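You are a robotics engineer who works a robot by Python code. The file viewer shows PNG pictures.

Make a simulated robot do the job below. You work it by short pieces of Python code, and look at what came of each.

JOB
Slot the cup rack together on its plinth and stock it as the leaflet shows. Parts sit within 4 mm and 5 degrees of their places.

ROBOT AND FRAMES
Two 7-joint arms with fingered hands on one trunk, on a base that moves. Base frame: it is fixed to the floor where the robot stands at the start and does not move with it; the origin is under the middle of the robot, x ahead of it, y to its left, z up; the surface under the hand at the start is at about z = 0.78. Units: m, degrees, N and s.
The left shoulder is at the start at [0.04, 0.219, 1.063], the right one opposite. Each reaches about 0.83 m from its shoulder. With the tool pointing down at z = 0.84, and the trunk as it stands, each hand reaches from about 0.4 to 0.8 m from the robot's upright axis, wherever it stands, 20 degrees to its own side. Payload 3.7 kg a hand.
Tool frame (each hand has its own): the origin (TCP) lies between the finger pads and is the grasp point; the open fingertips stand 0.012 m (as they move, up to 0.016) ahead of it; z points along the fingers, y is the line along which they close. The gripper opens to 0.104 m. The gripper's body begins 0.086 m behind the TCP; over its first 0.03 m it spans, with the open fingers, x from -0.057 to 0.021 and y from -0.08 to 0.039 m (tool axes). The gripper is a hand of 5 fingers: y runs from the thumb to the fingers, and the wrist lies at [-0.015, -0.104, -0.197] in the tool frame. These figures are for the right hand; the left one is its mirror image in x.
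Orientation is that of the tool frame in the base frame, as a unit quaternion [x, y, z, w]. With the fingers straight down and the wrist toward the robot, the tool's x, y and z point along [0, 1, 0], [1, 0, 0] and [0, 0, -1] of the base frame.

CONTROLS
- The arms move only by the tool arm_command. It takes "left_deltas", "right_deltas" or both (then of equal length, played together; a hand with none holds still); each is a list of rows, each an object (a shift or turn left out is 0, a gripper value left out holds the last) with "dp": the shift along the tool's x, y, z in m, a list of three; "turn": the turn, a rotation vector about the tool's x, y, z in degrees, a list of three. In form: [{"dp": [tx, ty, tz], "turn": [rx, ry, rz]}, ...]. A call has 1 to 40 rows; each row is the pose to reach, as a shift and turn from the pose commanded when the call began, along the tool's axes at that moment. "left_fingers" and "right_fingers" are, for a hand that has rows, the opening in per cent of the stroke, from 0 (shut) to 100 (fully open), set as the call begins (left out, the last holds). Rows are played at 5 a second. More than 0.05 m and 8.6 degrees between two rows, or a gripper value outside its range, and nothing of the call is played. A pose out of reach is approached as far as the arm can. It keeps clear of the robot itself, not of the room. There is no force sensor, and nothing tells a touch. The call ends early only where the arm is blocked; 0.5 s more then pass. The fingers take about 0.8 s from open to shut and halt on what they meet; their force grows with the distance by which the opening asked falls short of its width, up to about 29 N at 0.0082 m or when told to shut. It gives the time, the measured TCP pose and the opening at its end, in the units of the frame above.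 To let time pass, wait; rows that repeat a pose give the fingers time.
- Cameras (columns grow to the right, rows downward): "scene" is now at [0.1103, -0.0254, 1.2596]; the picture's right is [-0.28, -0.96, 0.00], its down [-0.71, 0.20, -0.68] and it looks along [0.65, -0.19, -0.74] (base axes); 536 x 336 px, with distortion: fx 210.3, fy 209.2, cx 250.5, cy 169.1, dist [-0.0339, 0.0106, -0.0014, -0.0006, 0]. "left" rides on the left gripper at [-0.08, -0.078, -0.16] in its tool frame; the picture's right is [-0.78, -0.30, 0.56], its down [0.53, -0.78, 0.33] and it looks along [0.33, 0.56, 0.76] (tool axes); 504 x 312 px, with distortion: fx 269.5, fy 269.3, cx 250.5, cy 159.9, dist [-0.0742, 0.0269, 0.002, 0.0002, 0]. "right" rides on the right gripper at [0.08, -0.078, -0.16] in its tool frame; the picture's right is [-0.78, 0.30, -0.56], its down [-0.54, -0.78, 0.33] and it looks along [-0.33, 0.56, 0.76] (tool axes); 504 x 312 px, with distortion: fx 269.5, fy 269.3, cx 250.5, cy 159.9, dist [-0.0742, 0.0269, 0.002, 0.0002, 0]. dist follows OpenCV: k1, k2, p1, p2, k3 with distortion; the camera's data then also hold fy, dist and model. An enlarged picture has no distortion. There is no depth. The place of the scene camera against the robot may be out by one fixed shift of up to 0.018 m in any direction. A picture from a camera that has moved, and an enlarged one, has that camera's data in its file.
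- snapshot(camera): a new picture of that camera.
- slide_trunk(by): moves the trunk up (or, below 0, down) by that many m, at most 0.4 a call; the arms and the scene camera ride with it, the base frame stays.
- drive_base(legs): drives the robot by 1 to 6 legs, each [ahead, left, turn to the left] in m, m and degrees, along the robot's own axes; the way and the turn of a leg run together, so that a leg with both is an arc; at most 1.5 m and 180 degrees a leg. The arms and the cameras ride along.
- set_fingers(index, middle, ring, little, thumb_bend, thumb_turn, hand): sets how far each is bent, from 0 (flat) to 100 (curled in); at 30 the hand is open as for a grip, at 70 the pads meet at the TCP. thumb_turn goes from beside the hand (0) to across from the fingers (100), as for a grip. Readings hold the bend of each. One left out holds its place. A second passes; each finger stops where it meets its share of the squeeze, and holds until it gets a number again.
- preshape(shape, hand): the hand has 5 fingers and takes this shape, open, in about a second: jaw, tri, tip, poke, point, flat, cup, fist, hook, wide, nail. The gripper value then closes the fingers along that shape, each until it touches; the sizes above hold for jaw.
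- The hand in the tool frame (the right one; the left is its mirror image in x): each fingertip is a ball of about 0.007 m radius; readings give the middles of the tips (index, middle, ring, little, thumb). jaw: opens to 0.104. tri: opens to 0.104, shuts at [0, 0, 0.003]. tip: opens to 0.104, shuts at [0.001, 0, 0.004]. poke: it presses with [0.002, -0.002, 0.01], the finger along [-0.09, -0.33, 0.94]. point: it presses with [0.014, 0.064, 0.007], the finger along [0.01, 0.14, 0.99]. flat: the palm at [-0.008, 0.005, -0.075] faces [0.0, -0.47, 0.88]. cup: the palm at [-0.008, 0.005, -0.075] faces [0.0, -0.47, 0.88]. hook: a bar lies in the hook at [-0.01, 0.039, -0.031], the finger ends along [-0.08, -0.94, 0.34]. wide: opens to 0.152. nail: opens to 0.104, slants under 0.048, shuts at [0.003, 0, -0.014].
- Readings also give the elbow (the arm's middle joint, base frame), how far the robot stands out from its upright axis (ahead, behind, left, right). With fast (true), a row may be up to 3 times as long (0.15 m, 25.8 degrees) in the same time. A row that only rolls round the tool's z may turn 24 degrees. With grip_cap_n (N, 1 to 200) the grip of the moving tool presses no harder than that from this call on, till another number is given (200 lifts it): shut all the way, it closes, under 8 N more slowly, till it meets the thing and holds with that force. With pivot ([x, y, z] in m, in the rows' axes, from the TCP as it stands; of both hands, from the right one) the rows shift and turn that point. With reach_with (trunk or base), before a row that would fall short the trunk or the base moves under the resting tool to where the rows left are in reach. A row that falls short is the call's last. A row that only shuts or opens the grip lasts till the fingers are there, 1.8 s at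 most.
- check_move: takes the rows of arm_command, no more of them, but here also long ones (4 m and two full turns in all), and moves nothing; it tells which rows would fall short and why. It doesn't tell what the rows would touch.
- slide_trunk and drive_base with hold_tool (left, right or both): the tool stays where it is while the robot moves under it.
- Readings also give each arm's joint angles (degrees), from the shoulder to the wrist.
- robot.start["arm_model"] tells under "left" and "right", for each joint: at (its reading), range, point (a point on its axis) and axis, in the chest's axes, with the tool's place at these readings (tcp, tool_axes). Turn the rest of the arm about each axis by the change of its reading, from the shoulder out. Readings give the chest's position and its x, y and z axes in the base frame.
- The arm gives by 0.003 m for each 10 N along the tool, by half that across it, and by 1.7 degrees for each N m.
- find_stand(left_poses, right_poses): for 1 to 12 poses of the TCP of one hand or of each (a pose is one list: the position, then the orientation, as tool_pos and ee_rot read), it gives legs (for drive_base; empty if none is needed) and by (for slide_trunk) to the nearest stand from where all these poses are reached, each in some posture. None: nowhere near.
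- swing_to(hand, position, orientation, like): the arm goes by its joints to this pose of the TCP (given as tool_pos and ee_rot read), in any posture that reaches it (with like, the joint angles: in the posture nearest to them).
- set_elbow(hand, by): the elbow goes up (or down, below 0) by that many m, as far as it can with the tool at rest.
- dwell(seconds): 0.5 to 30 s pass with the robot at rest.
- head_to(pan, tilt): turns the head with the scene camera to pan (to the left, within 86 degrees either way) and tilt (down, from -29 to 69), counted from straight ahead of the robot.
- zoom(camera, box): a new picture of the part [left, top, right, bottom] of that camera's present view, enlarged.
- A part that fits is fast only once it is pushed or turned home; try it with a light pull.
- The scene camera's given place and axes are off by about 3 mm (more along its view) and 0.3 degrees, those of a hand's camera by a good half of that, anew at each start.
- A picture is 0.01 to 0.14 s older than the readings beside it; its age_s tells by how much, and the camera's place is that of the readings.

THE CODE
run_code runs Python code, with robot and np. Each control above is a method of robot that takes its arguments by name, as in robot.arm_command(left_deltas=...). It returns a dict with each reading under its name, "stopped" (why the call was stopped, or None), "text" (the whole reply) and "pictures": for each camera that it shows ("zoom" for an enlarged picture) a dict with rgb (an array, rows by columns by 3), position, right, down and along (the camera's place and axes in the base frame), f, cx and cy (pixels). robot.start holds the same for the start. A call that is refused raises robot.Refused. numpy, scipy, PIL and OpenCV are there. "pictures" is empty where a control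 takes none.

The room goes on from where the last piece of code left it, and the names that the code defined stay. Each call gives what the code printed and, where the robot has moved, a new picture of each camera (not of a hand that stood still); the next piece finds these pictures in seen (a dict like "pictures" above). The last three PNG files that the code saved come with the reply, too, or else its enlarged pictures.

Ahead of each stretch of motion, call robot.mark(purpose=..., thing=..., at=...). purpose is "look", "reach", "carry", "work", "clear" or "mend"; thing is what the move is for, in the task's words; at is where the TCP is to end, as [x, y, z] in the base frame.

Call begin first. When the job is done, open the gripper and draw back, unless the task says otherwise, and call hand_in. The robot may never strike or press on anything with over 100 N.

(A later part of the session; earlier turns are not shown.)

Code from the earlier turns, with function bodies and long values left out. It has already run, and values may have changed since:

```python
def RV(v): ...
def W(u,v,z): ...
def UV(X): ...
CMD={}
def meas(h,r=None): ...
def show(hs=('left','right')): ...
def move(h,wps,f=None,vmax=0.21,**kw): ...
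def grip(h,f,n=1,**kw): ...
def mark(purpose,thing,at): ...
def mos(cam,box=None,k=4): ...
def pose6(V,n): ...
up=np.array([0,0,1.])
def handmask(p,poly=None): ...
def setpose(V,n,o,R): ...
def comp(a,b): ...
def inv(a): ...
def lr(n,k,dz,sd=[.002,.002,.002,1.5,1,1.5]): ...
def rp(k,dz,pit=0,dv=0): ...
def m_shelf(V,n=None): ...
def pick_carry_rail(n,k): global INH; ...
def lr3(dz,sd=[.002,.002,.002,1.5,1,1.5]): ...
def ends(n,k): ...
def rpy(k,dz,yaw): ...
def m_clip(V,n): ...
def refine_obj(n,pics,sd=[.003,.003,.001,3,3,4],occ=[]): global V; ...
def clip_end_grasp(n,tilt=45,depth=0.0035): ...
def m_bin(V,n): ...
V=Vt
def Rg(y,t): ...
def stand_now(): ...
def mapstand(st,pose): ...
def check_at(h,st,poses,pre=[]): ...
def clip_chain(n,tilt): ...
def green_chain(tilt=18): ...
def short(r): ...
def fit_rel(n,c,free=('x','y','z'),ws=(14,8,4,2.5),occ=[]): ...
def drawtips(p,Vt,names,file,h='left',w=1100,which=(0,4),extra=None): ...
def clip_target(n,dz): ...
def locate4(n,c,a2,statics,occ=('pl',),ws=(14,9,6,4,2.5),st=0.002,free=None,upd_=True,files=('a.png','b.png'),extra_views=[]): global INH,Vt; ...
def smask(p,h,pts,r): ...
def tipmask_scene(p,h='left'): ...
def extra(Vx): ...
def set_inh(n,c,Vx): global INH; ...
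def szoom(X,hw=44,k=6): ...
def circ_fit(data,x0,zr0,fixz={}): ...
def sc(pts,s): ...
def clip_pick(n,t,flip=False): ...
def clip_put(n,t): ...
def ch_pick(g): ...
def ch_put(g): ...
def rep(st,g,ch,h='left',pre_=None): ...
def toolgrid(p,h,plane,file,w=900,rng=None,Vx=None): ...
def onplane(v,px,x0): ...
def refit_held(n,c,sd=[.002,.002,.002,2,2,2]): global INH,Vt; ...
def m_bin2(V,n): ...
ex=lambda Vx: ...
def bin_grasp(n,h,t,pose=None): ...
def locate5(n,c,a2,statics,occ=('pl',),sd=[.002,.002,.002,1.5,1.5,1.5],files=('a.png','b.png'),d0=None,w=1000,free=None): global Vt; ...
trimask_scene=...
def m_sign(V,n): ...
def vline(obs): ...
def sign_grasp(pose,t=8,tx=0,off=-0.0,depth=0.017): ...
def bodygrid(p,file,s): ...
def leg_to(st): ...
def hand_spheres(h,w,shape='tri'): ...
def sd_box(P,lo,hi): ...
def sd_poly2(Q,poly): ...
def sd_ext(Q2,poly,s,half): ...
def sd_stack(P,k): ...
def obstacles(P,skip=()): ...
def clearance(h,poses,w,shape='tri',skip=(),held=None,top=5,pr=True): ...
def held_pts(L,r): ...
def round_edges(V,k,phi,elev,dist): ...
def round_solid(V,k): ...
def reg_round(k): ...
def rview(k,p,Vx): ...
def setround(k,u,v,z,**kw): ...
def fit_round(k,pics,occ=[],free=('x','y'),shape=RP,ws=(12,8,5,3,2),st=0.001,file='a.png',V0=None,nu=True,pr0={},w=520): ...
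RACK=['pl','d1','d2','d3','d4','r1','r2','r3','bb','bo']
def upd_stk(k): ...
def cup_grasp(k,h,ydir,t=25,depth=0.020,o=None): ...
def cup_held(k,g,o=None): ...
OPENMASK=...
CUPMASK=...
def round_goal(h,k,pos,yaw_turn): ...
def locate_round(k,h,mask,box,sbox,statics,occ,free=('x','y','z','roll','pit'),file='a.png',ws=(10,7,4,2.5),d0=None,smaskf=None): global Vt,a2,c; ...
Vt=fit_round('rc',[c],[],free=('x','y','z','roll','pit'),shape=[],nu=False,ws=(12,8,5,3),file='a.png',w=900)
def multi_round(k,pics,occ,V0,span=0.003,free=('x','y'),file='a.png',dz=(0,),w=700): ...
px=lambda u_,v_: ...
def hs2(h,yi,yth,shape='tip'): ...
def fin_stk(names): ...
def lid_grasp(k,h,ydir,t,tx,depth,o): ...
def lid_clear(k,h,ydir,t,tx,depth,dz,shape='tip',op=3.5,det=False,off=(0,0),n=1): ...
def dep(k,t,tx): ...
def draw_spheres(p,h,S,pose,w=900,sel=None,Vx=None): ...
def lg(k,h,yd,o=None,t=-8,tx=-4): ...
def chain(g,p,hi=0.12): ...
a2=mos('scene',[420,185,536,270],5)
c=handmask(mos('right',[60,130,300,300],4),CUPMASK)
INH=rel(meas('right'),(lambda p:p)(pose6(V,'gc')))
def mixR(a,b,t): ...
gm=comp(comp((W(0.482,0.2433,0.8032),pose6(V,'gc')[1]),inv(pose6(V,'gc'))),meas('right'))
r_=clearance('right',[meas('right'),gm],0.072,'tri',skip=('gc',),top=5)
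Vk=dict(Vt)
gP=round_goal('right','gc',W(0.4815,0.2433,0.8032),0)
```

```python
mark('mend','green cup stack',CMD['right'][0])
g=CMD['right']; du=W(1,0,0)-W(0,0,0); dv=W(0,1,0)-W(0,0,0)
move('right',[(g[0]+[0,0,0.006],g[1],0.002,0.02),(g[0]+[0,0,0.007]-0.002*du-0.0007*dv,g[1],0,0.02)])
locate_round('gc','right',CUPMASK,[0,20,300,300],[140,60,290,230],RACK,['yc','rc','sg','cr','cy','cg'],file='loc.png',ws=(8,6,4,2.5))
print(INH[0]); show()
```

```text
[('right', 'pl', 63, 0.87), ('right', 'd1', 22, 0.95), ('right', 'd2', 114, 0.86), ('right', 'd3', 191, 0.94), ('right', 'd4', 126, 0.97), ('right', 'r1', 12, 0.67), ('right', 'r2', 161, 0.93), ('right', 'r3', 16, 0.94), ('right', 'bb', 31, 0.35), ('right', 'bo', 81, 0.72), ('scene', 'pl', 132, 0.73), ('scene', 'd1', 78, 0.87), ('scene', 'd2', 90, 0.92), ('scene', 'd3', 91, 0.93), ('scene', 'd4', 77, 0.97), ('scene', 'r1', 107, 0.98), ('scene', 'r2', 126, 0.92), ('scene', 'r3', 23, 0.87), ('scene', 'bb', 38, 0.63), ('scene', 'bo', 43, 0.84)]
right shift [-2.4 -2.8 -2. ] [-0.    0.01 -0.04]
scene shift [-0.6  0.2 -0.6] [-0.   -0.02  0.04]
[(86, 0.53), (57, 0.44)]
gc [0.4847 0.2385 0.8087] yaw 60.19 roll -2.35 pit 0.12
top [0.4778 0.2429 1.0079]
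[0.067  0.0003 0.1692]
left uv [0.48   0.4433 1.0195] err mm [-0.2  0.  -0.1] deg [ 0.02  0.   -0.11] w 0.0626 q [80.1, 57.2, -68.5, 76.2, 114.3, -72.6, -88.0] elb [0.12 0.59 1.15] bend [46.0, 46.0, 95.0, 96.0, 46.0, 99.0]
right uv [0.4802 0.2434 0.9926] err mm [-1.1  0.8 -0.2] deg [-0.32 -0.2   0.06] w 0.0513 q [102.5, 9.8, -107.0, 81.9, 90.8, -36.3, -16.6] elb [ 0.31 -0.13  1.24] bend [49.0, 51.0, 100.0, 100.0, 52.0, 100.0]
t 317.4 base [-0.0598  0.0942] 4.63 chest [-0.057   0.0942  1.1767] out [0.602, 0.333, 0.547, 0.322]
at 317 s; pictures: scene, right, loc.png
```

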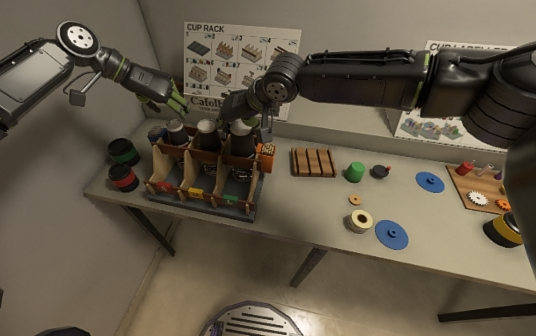

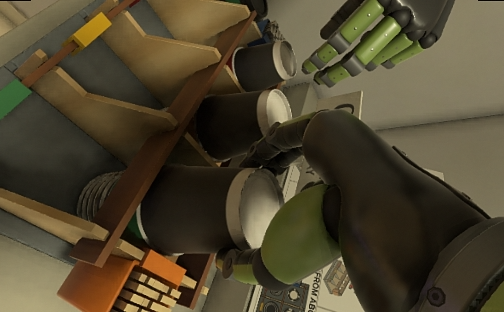

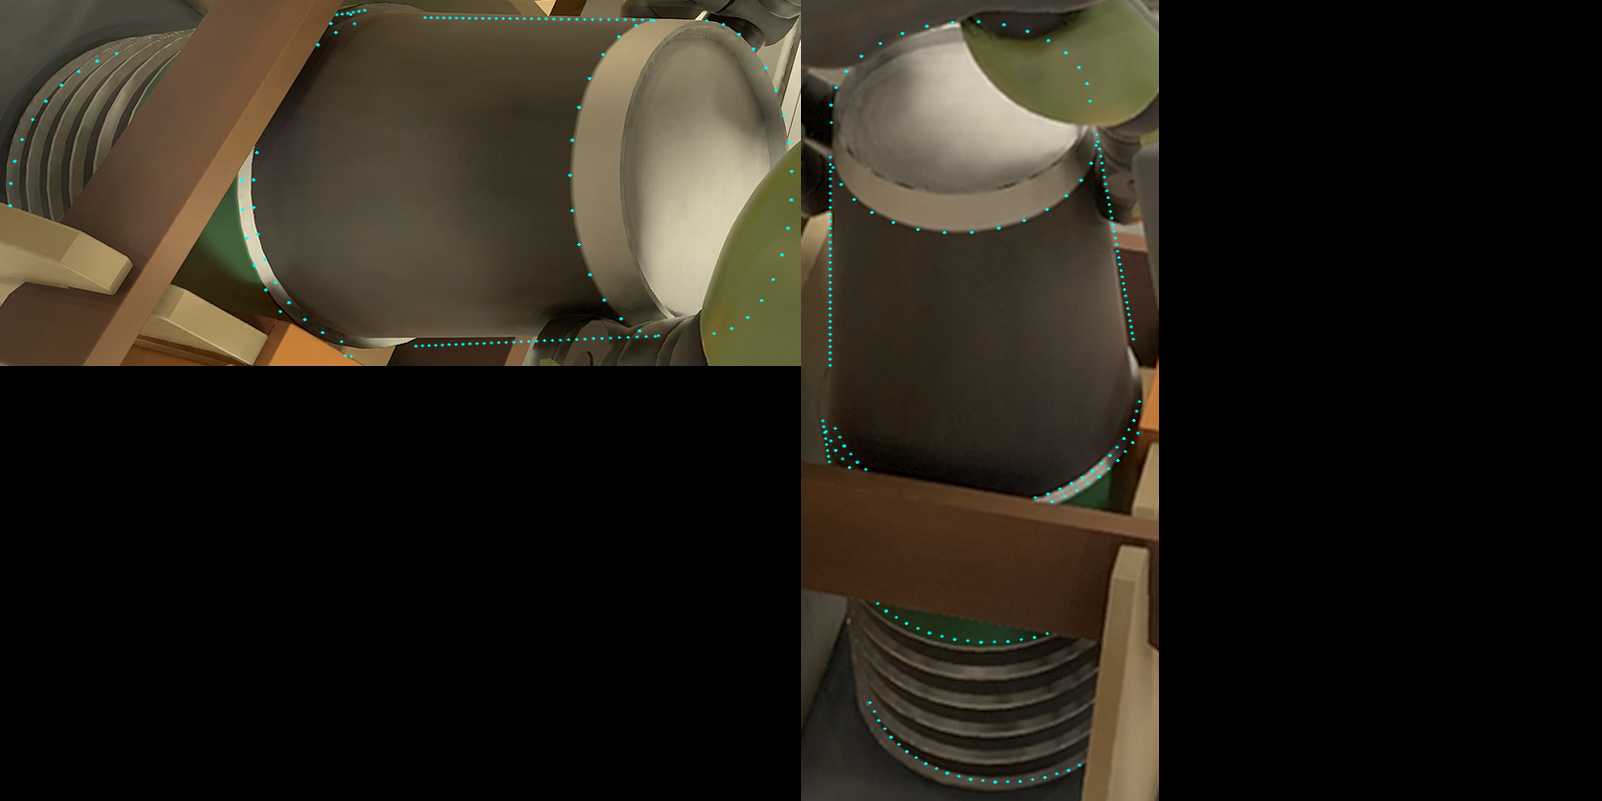

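```python
import io,contextlib,re
def multi5(k,pics,occ,Vk,dus,dvs,file='loc.png',w=800,ws=(4,3,2)):
    out=[]
    for a in dus:
        for b in dvs:
            V0=dict(Vk); o,R=pose6(Vk,k); top=o+R[:,2]*V[k+'_H']
            o2=o+a*du+b*dv; ax=top-o2; ax/=np.linalg.norm(ax); R2=RV(np.degrees(np.cross(R[:,2],ax)))@R
            setpose(V0,k,o2,R2); s=io.StringIO()
            with contextlib.redirect_stdout(s): r=fit_round(k,pics,occ,free=('x','y','z','roll','pit'),shape=[],nu=False,ws=ws,file='tmp.png',w=200,V0=V0)
            L=eval(s.getvalue().split('\n')[0]); out.append((sum(x[0] for x in L),r,L))
    out.sort(key=lambda x:-x[0])
    for n,r,L in out[:5]:
        o,R=pose6(r,k); print(n,L,np.round(UV(o),4),np.round(UV(o+R[:,2]*V[k+'_H']),4))
    return fit_round(k,pics,occ,free=('x','y','z','roll','pit'),shape=[],nu=False,ws=(2.5,2),file=file,w=w,V0=out[0][1])
Vt=multi5('gc',[c,a2],RACK+['yc','rc','sg'],Vt,(-0.006,-0.003,0),(0,0.003,0.006))
```

```text
196 [(134, 0.7), (62, 0.74)] [0.4816 0.2407 0.8081] [0.4782 0.2432 1.0074]
195 [(133, 0.71), (62, 0.74)] [0.4816 0.2407 0.8081] [0.4781 0.2432 1.0074]
194 [(131, 0.75), (63, 0.71)] [0.4816 0.2408 0.808 ] [0.4782 0.2432 1.0073]
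185 [(124, 0.64), (61, 0.51)] [0.481  0.2407 0.8079] [0.4783 0.2432 1.0072]
183 [(120, 0.72), (63, 0.46)] [0.4807 0.2401 0.8076] [0.4785 0.2434 1.0069]
Traceback (most recent call last):
  File "code206", line 15, in <module>
    Vt=multi5('gc',[c,a2],RACK+['yc','rc','sg'],Vt,(-0.006,-0.003,0),(0,0.003,0.006))
  File "code206", line 14, in multi5
    return fit_round(k,pics,occ,free=('x','y','z','roll','pit'),shape=[],nu=False,ws=(2.5,2),file=file,w=w,V0=out[0][1])
  File "code174", line 46, in fit_round
    Vx,E=efit(Vx,views,f,pr,ws=w_,verbose=False)
         ~~~~^^^^^^^^^^^^^^^^^^^^^^^^^^^^^^^^^^^
  File "code20", line 115, in efit
    return V,E
             ^
UnboundLocalError: cannot access local variable 'E' where it is not associated with a value
at 317 s; pictures: tmp.png
```

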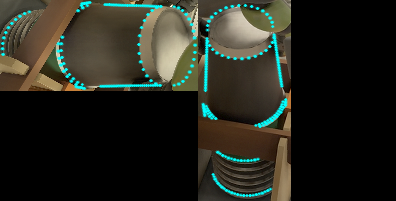

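```python
def multi5(k,pics,occ,Vk,dus,dvs,file='loc.png',w=800,ws=(4,3,2)):
    out=[]
    for a in dus:
        for b in dvs:
            V0=dict(Vk); o,R=pose6(Vk,k); top=o+R[:,2]*V[k+'_H']
            o2=o+a*du+b*dv; ax=top-o2; ax/=np.linalg.norm(ax); R2=RV(np.degrees(np.cross(R[:,2],ax)))@R
            setpose(V0,k,o2,R2); s=io.StringIO()
            with contextlib.redirect_stdout(s): r=fit_round(k,pics,occ,free=('x','y','z','roll','pit'),shape=[],nu=False,ws=ws,file='tmp.png',w=200,V0=V0)
            L=eval(s.getvalue().split('\n')[0]); out.append((sum(x[0] for x in L),r,L))
    out.sort(key=lambda x:-x[0])
    for n,r,L in out[:4]:
        o,R=pose6(r,k); print(n,L,np.round(UV(o),4),np.round(UV(o+R[:,2]*V[k+'_H']),4))
    return fit_round(k,pics,occ,free=('x','y','z','roll','pit'),shape=[],nu=False,ws=(3,2.5,2),file=file,w=w,V0=out[0][1])
Vt=multi5('gc',[c,a2],RACK+['yc','rc','sg'],Vt,(-0.003,),(0.003,),file='loc0.png')
setpose(V,'gc',*pose6(Vt,'gc')); set_inh('gc',c,Vt)
o=UV(pose6(V,'gc')[0]); assert abs(o[0]-0.4816)<0.001 and abs(o[1]-0.2407)<0.001
gP=round_goal('right','gc',W(0.4818,0.2433,0.8032),0)
print(UV(gP[0])-UV(CMD['right'][0]))
mark('carry','green cup stack',gP[0])
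move('right',[(gP[0]+[0,0,0.004],gP[1],0.001,0.02),(gP[0]+[0,0,0.0013],gP[1],0,0.015)])
with contextlib.redirect_stdout(io.StringIO()):
    locate_round('gc','right',CUPMASK,[0,20,300,300],[140,60,290,230],RACK,['yc','rc','sg','cr','cy','cg'],file='tmp.png',ws=(6,4,2.5))
Vt=multi5('gc',[c,a2],RACK+['yc','rc','sg'],Vt,(-0.003,0,0.003),(-0.003,0,0.003)); show()
```

```text
196 [(134, 0.7), (62, 0.74)] [0.4816 0.2407 0.8081] [0.4782 0.2432 1.0074]
[(133, 0.71), (62, 0.74)]
gc [0.4816 0.2407 0.8081] yaw 60.19 roll -1.21 pit 0.13
[ 0.0034  0.0003 -0.0049]
166 [(102, 0.55), (64, 0.73)] [0.4787 0.2445 0.8074] [0.4799 0.242  1.0067]
144 [(87, 0.63), (57, 0.44)] [0.4844 0.2463 0.8059] [0.482  0.2429 1.0051]
136 [(81, 0.54), (55, 0.58)] [0.4817 0.2457 0.8081] [0.4795 0.2417 1.0074]
133 [(84, 0.61), (49, 0.65)] [0.4832 0.2503 0.8086] [0.4796 0.2415 1.0077]
[(116, 0.67), (67, 0.7)]
gc [0.4789 0.2449 0.8062] yaw 60.19 roll 0.97 pit -0.37
left uv [0.48   0.4434 1.0194] err mm [-0.2  0.2 -0.2] deg [ 0.02  0.   -0.11] w 0.0626 q [80.1, 57.3, -68.5, 76.2, 114.3, -72.6, -88.1] elb [0.12 0.59 1.15] bend [46.0, 46.0, 95.0, 96.0, 46.0, 99.0]
right uv [0.4833 0.2447 0.9898] err mm [-1.5  1.8  0.6] deg [-0.28 -0.01  0.01] w 0.0513 q [101.2, 10.0, -106.0, 80.3, 92.8, -36.5, -19.2] elb [ 0.32 -0.13  1.23] bend [49.0, 51.0, 100.0, 100.0, 51.0, 100.0]
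t 318.5 base [-0.0598  0.0942] 4.63 chest [-0.0568  0.0944  1.1767] out [0.602, 0.333, 0.547, 0.323]
at 318 s; pictures: scene, right, loc0.png, tmp.png, loc.png
```

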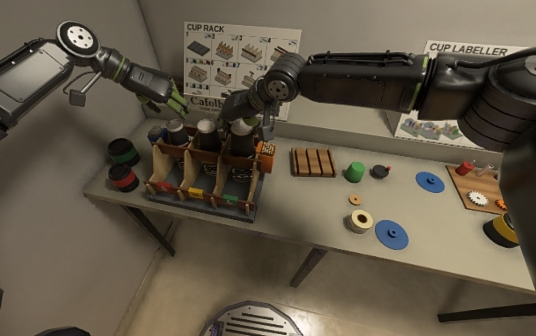

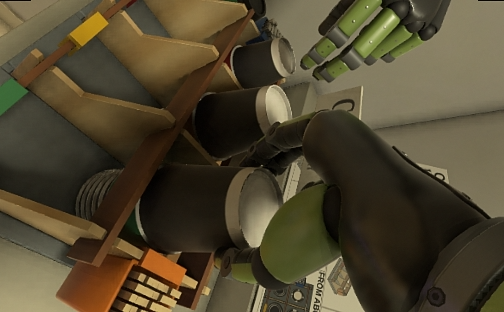

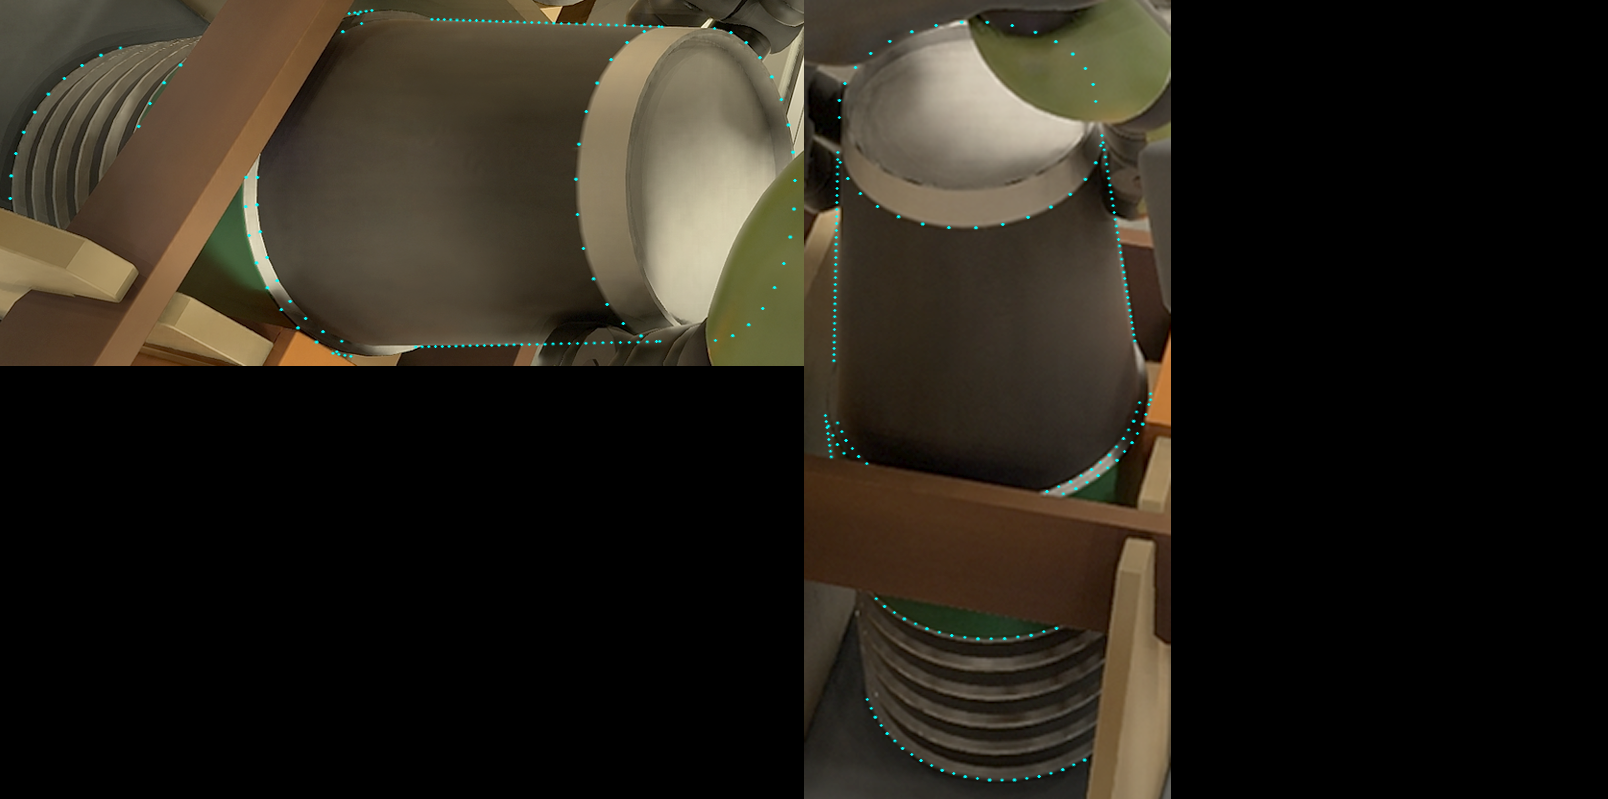

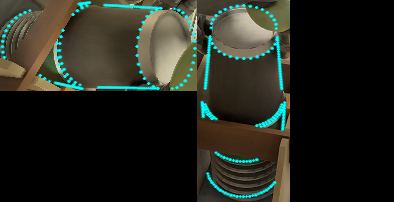

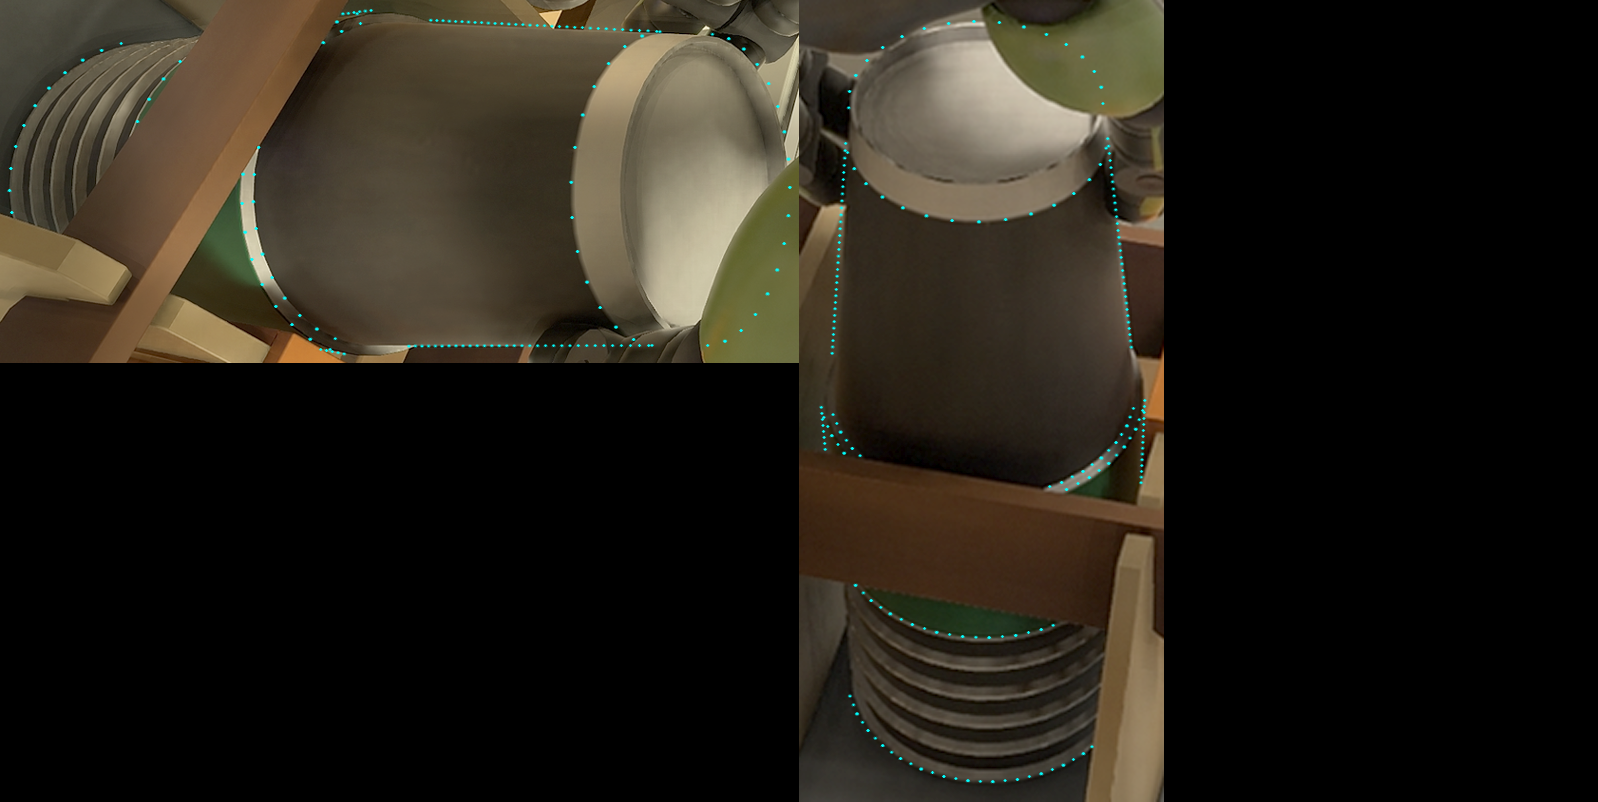

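```python
def multi6(k,pics,occ,Vk,n=24,s=(0.002,0.002,0.0012),file='loc.png',w=800,ws=(4,3,2),seed=0):
    rng=np.random.default_rng(seed); best=None; out=[]
    for it in range(n):
        base=Vk if best is None else best[1]
        V0=dict(base); o,R=pose6(base,k); top=o+R[:,2]*V[k+'_H']; sc=0 if it==0 else 1
        dz=np.array([0,0,rng.normal()*s[2]*sc])
        o2=o+np.r_[rng.normal(size=2)*s[0]*sc,0]+dz; t2=top+np.r_[rng.normal(size=2)*s[1]*sc*0.6,0]+dz; ax=t2-o2; ax/=np.linalg.norm(ax); R2=RV(np.degrees(np.cross(R[:,2],ax)))@R
        setpose(V0,k,o2,R2); so=io.StringIO()
        with contextlib.redirect_stdout(so): r=fit_round(k,pics,occ,free=('x','y','z','roll','pit'),shape=[],nu=False,ws=ws,file='tmp.png',w=100,V0=V0)
        L=eval(so.getvalue().split('\n')[0]); e=(sum(x[0]*(1-0.15*x[1]) for x in L),r,L); out.append(e)
        if best is None or e[0]>best[0]: best=e
    out.sort(key=lambda x:-x[0])
    for n_,r,L in out[:4]:
        o,R=pose6(r,k); print(round(n_),L,np.round(UV(o),4),np.round(UV(o+R[:,2]*V[k+'_H']),4))
    return fit_round(k,pics,occ,free=('x','y','z','roll','pit'),shape=[],nu=False,ws=(3,2.5,2),file=file,w=w,V0=out[0][1])
Vt=multi6('gc',[c,a2],RACK+['yc','rc','sg'],Vt,n=24)
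```

```text
187 [(139, 0.67), (68, 0.62)] [0.4793 0.2441 0.8053] [0.482  0.2424 1.0046]
187 [(142, 0.71), (67, 0.73)] [0.4794 0.2444 0.8051] [0.4822 0.2426 1.0044]
185 [(139, 0.73), (69, 0.71)] [0.4795 0.2445 0.805 ] [0.4822 0.2427 1.0043]
185 [(142, 0.73), (66, 0.74)] [0.4794 0.2444 0.8051] [0.4822 0.2426 1.0044]
[(141, 0.72), (64, 0.73)]
gc [0.4794 0.2444 0.8051] yaw 60.19 roll 0.93 pit -0.04
at 318 s; pictures: tmp.png, loc.png
```

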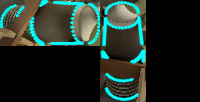

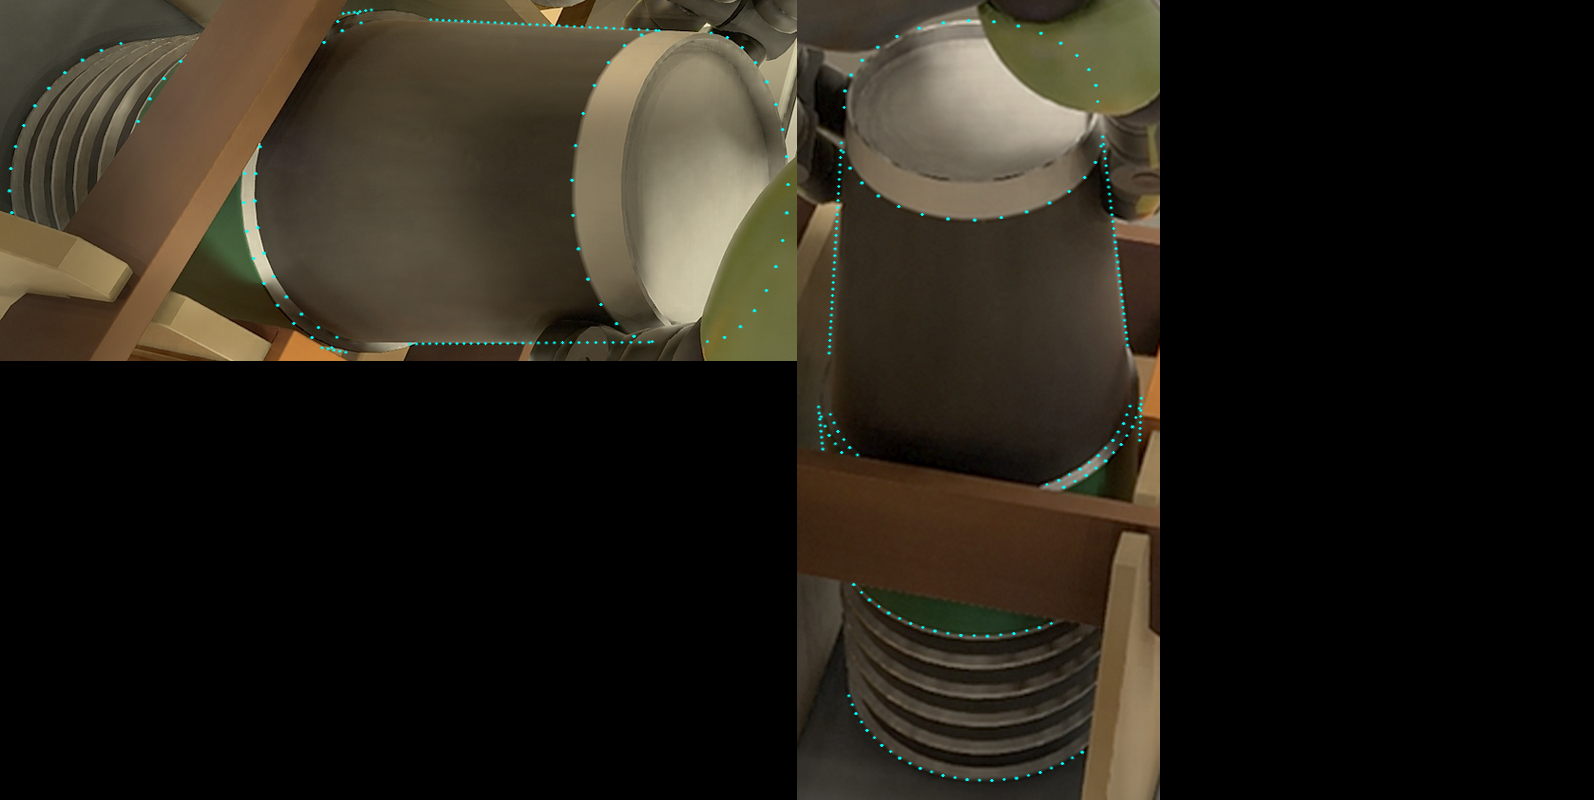

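```python
setpose(V,'gc',*pose6(Vt,'gc')); set_inh('gc',c,Vt)
g=CMD['right']; d=0.002*du-0.0008*dv
move('right',[(g[0]+[0,0,0.003]+0.3*d,g[1],0.001,0.02),(g[0]+[0,0,0.003]+d,g[1],0.001,0.02),(g[0]+d,g[1],0,0.015)])
with contextlib.redirect_stdout(io.StringIO()):
    locate_round('gc','right',CUPMASK,[0,20,300,300],[140,60,290,230],RACK,['yc','rc','sg','cr','cy','cg'],file='tmp.png',ws=(6,4,2.5))
Vt=multi6('gc',[c,a2],RACK+['yc','rc','sg'],Vt,n=24); show()
```

```text
163 [(144, 0.72), (36, 0.25)] [0.4842 0.2432 0.8098] [0.4881 0.2432 1.0091]
158 [(142, 0.69), (32, 0.19)] [0.4842 0.2433 0.8097] [0.4881 0.2432 1.009 ]
156 [(142, 0.71), (31, 0.35)] [0.484  0.2428 0.8101] [0.4878 0.243  1.0094]
155 [(138, 0.72), (34, 0.35)] [0.484  0.2426 0.8102] [0.4877 0.2429 1.0095]
[(143, 0.73), (35, 0.23)]
gc [0.4842 0.2432 0.8098] yaw 60.31 roll 0.98 pit 0.56
left uv [0.48   0.4434 1.0193] err mm [-0.2  0.2 -0.3] deg [ 0.02  0.   -0.11] w 0.0626 q [80.1, 57.3, -68.5, 76.2, 114.3, -72.6, -88.1] elb [0.12 0.59 1.15] bend [46.0, 46.0, 95.0, 96.0, 46.0, 99.0]
right uv [0.4857 0.2439 0.9894] err mm [-1.1  1.9  0.2] deg [-0.37 -0.14 -0.01] w 0.0515 q [101.0, 10.0, -105.7, 79.8, 93.1, -36.7, -19.9] elb [ 0.31 -0.13  1.23] bend [49.0, 51.0, 100.0, 100.0, 50.0, 100.0]
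t 319.6 base [-0.0598  0.0942] 4.63 chest [-0.0568  0.0943  1.1767] out [0.603, 0.333, 0.547, 0.323]
at 320 s; pictures: scene, tmp.png, loc.png
```

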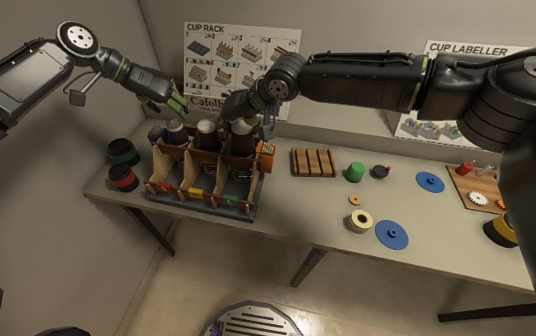

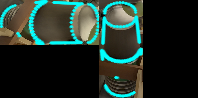

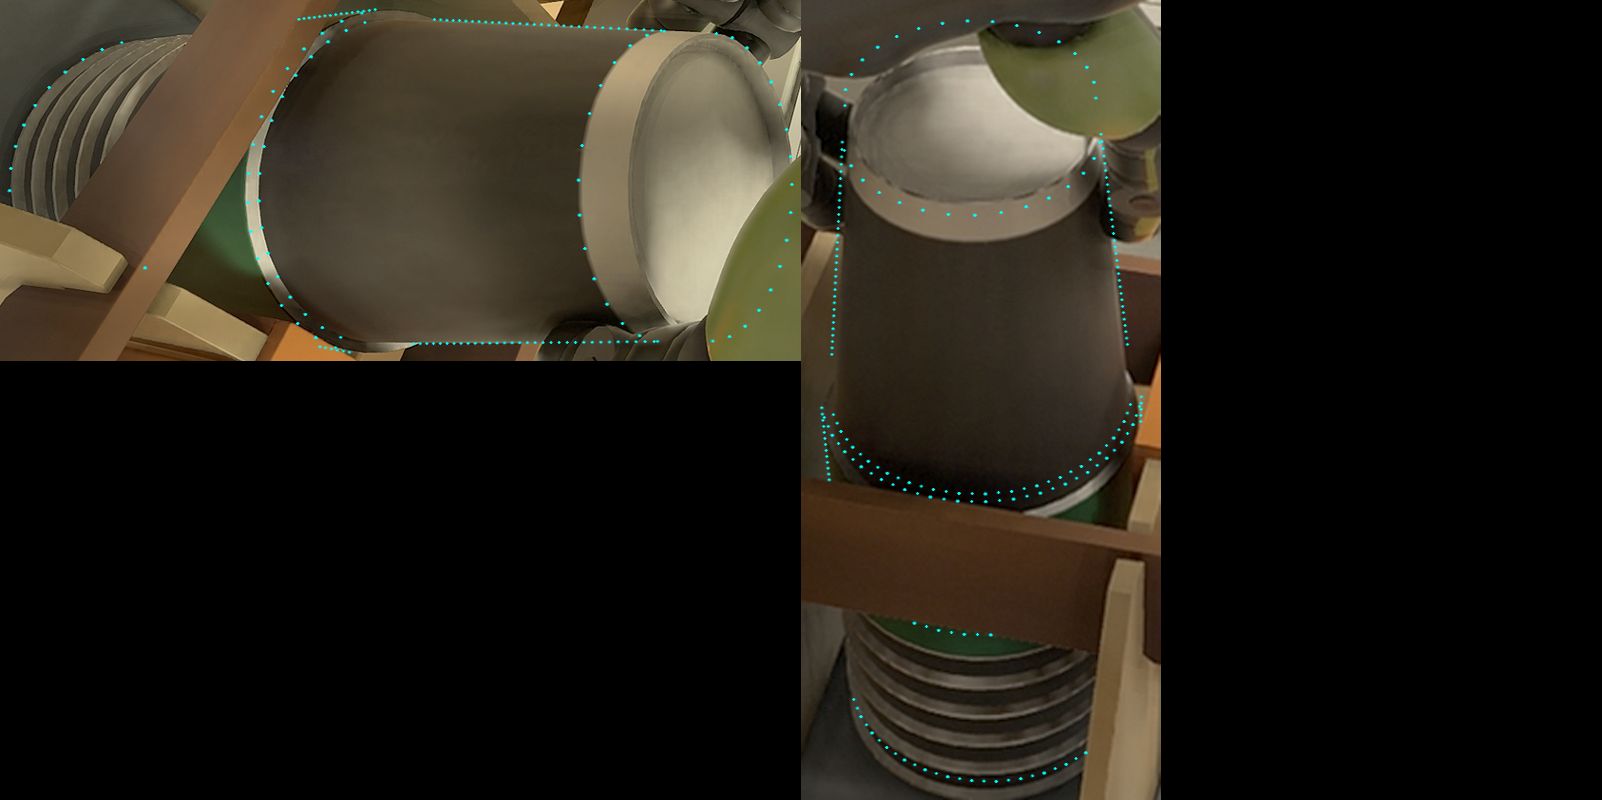

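```python
setpose(V,'gc',W(0.4815,0.2435,0.805),pose6(V,'gc')[1])
locate5(None,c,a2,RACK,occ=('yc','rc','sg','cr','cy','cg','gc'),files=('a.png',),d0=(-3.3,-1.5,-2.2))
o,R=pose6(Vt,'gc'); setpose(Vt,'gc',W(0.4815,0.2435,0.805),RV(np.degrees(np.cross(R[:,2],up)))@RV(0.8*dv)@R)
Vt=multi6('gc',[c,a2],RACK+['yc','rc','sg'],Vt,n=20)
```

```text
[('right', 'pl', 57, 0.84), ('right', 'd1', 20, 0.9), ('right', 'd2', 111, 0.86), ('right', 'd3', 191, 0.94), ('right', 'd4', 129, 0.98), ('right', 'r1', 21, 0.95), ('right', 'r2', 145, 0.94), ('right', 'r3', 16, 0.94), ('right', 'bb', 27, 0.41), ('right', 'bo', 83, 0.67), ('scene', 'pl', 131, 0.73), ('scene', 'd1', 78, 0.87), ('scene', 'd2', 90, 0.92), ('scene', 'd3', 89, 0.92), ('scene', 'd4', 73, 0.99), ('scene', 'r1', 107, 0.97), ('scene', 'r2', 128, 0.93), ('scene', 'r3', 25, 0.8), ('scene', 'bb', 38, 0.61), ('scene', 'bo', 45, 0.8)]
right shift [-3.5 -2.6 -2.8] [-0.1   0.11 -0.  ]
scene shift [-0.6  0.1 -0.6] [ 0.01 -0.02  0.04]
187 [(143, 0.72), (67, 0.73)] [0.4808 0.2433 0.8051] [0.4849 0.2424 1.0044]
187 [(143, 0.73), (67, 0.73)] [0.4808 0.2433 0.8051] [0.4849 0.2424 1.0044]
187 [(143, 0.74), (67, 0.73)] [0.4808 0.2433 0.8051] [0.4849 0.2424 1.0044]
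186 [(142, 0.75), (67, 0.73)] [0.4808 0.2433 0.8051] [0.4849 0.2424 1.0044]
[(143, 0.75), (67, 0.73)]
gc [0.4808 0.2433 0.8051] yaw 60.34 roll 1.14 pit 0.35
at 320 s; pictures: a.png, tmp.png, loc.png
```

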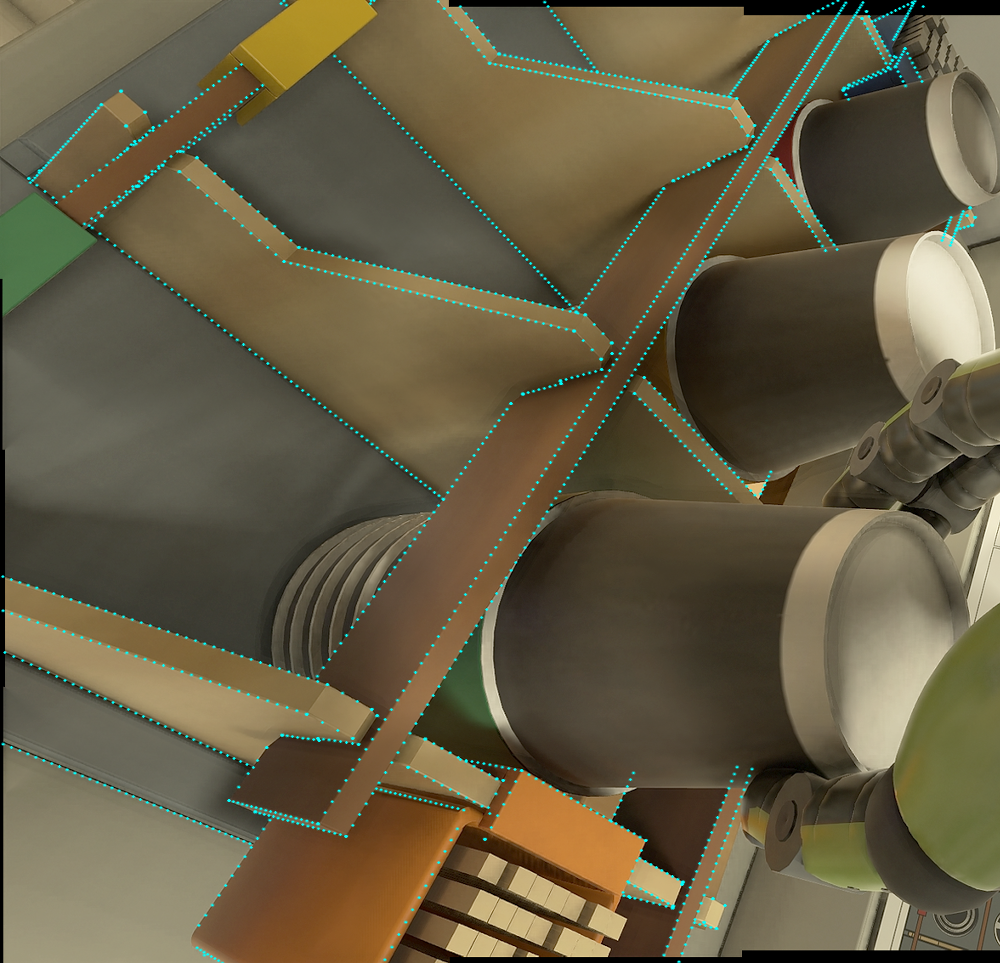

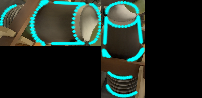

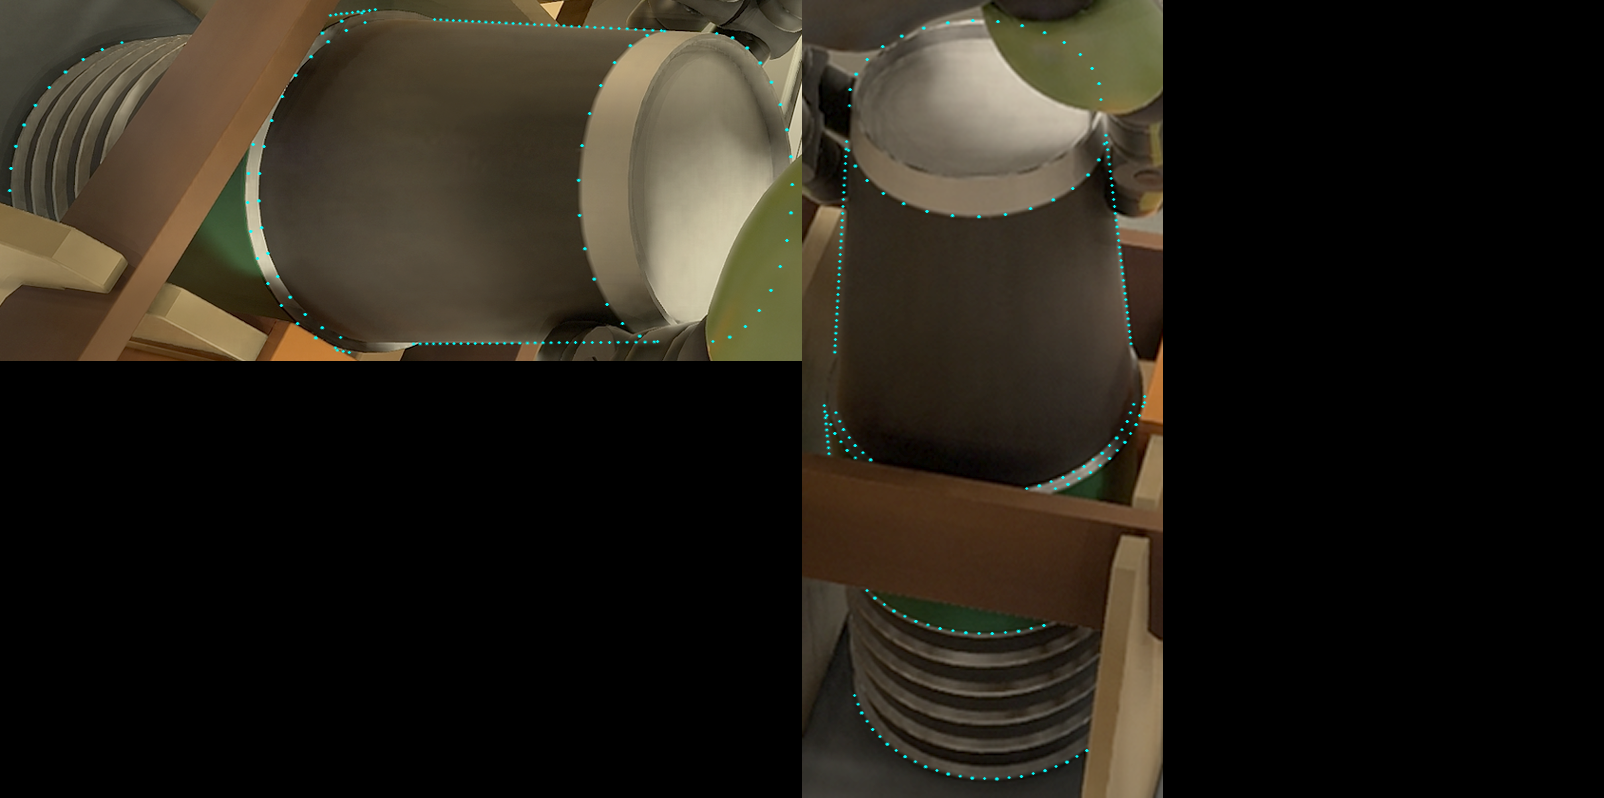

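```python
setpose(V,'gc',*pose6(Vt,'gc'))
g=CMD['right']
mark('clear','green cup stack',g[0]+[0,0,0.06])
grip('right',72)
move('right',[(g[0]+[0,0,0.03]-0.002*du,g[1],0.01,0.08),(g[0]+[0,0,0.065]-0.012*du,g[1],0,0.12)])
show()
c=handmask(mos('right',[0,20,300,312],4),OPENMASK); a2=trimask_scene(mos('scene',[140,60,290,230],6),'right')
o,R=pose6(V,'gc'); setpose(V,'gc',W(0.481,0.2433,0.8035),RV(np.degrees(np.cross(R[:,2],up)))@R)
locate5(None,c,a2,RACK,occ=('yc','rc','sg','cr','cy','cg','gc'),files=('a.png',),d0=(-3.3,-1.5,-2.2))
Vt=multi6('gc',[c,a2],RACK+['yc','rc','sg'],Vt,n=14)
```

```text
left uv [0.48   0.4435 1.0193] err mm [-0.2  0.2 -0.3] deg [ 0.02  0.   -0.11] w 0.0626 q [80.0, 57.2, -68.5, 76.1, 114.3, -72.6, -88.1] elb [0.12 0.59 1.15] bend [46.0, 46.0, 95.0, 96.0, 46.0, 99.0]
right uv [0.4735 0.2435 1.0548] err mm [-1.2  1.5  0.6] deg [-0.28 -0.01  0.01] w 0.0778 q [107.0, 11.1, -101.8, 81.7, 97.7, -42.6, -19.9] elb [ 0.3  -0.14  1.27] bend [41.0, 41.0, 95.0, 96.0, 40.0, 99.0]
t 322.3 base [-0.0598  0.0942] 4.63 chest [-0.0571  0.0943  1.1773] out [0.603, 0.333, 0.547, 0.327]
[('right', 'pl', 78, 0.76), ('right', 'd1', 77, 0.9), ('right', 'd2', 139, 0.92), ('right', 'd3', 173, 0.95), ('right', 'd4', 121, 0.88), ('right', 'r1', 53, 0.77), ('right', 'r2', 153, 0.97), ('right', 'r3', 39, 0.82), ('right', 'bb', 31, 0.55), ('right', 'bo', 82, 0.68), ('scene', 'pl', 133, 0.68), ('scene', 'd1', 78, 0.9), ('scene', 'd2', 90, 0.91), ('scene', 'd3', 90, 0.89), ('scene', 'd4', 81, 0.96), ('scene', 'r1', 107, 0.95), ('scene', 'r2', 129, 0.92), ('scene', 'r3', 35, 0.89), ('scene', 'bb', 35, 0.69), ('scene', 'bo', 44, 0.75)]
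right shift [-2.1 -1.8 -1.9] [ 0.02 -0.07  0.04]
scene shift [-0.8  0.4 -0.6] [-0.02 -0.03  0.01]
220 [(166, 0.82), (84, 0.76)] [0.4825 0.2417 0.8056] [0.4822 0.2418 1.0049]
220 [(168, 0.81), (82, 0.78)] [0.4825 0.2417 0.8056] [0.4822 0.2418 1.0049]
219 [(167, 0.81), (82, 0.78)] [0.4825 0.2417 0.8056] [0.4822 0.2418 1.0049]
219 [(167, 0.81), (82, 0.78)] [0.4825 0.2417 0.8056] [0.4822 0.2418 1.0049]
[(167, 0.81), (82, 0.78)]
gc [0.4825 0.2417 0.8056] yaw 60.35 roll -0.08 pit -0.01
at 322 s; pictures: scene, right, a.png, tmp.png, loc.png
```

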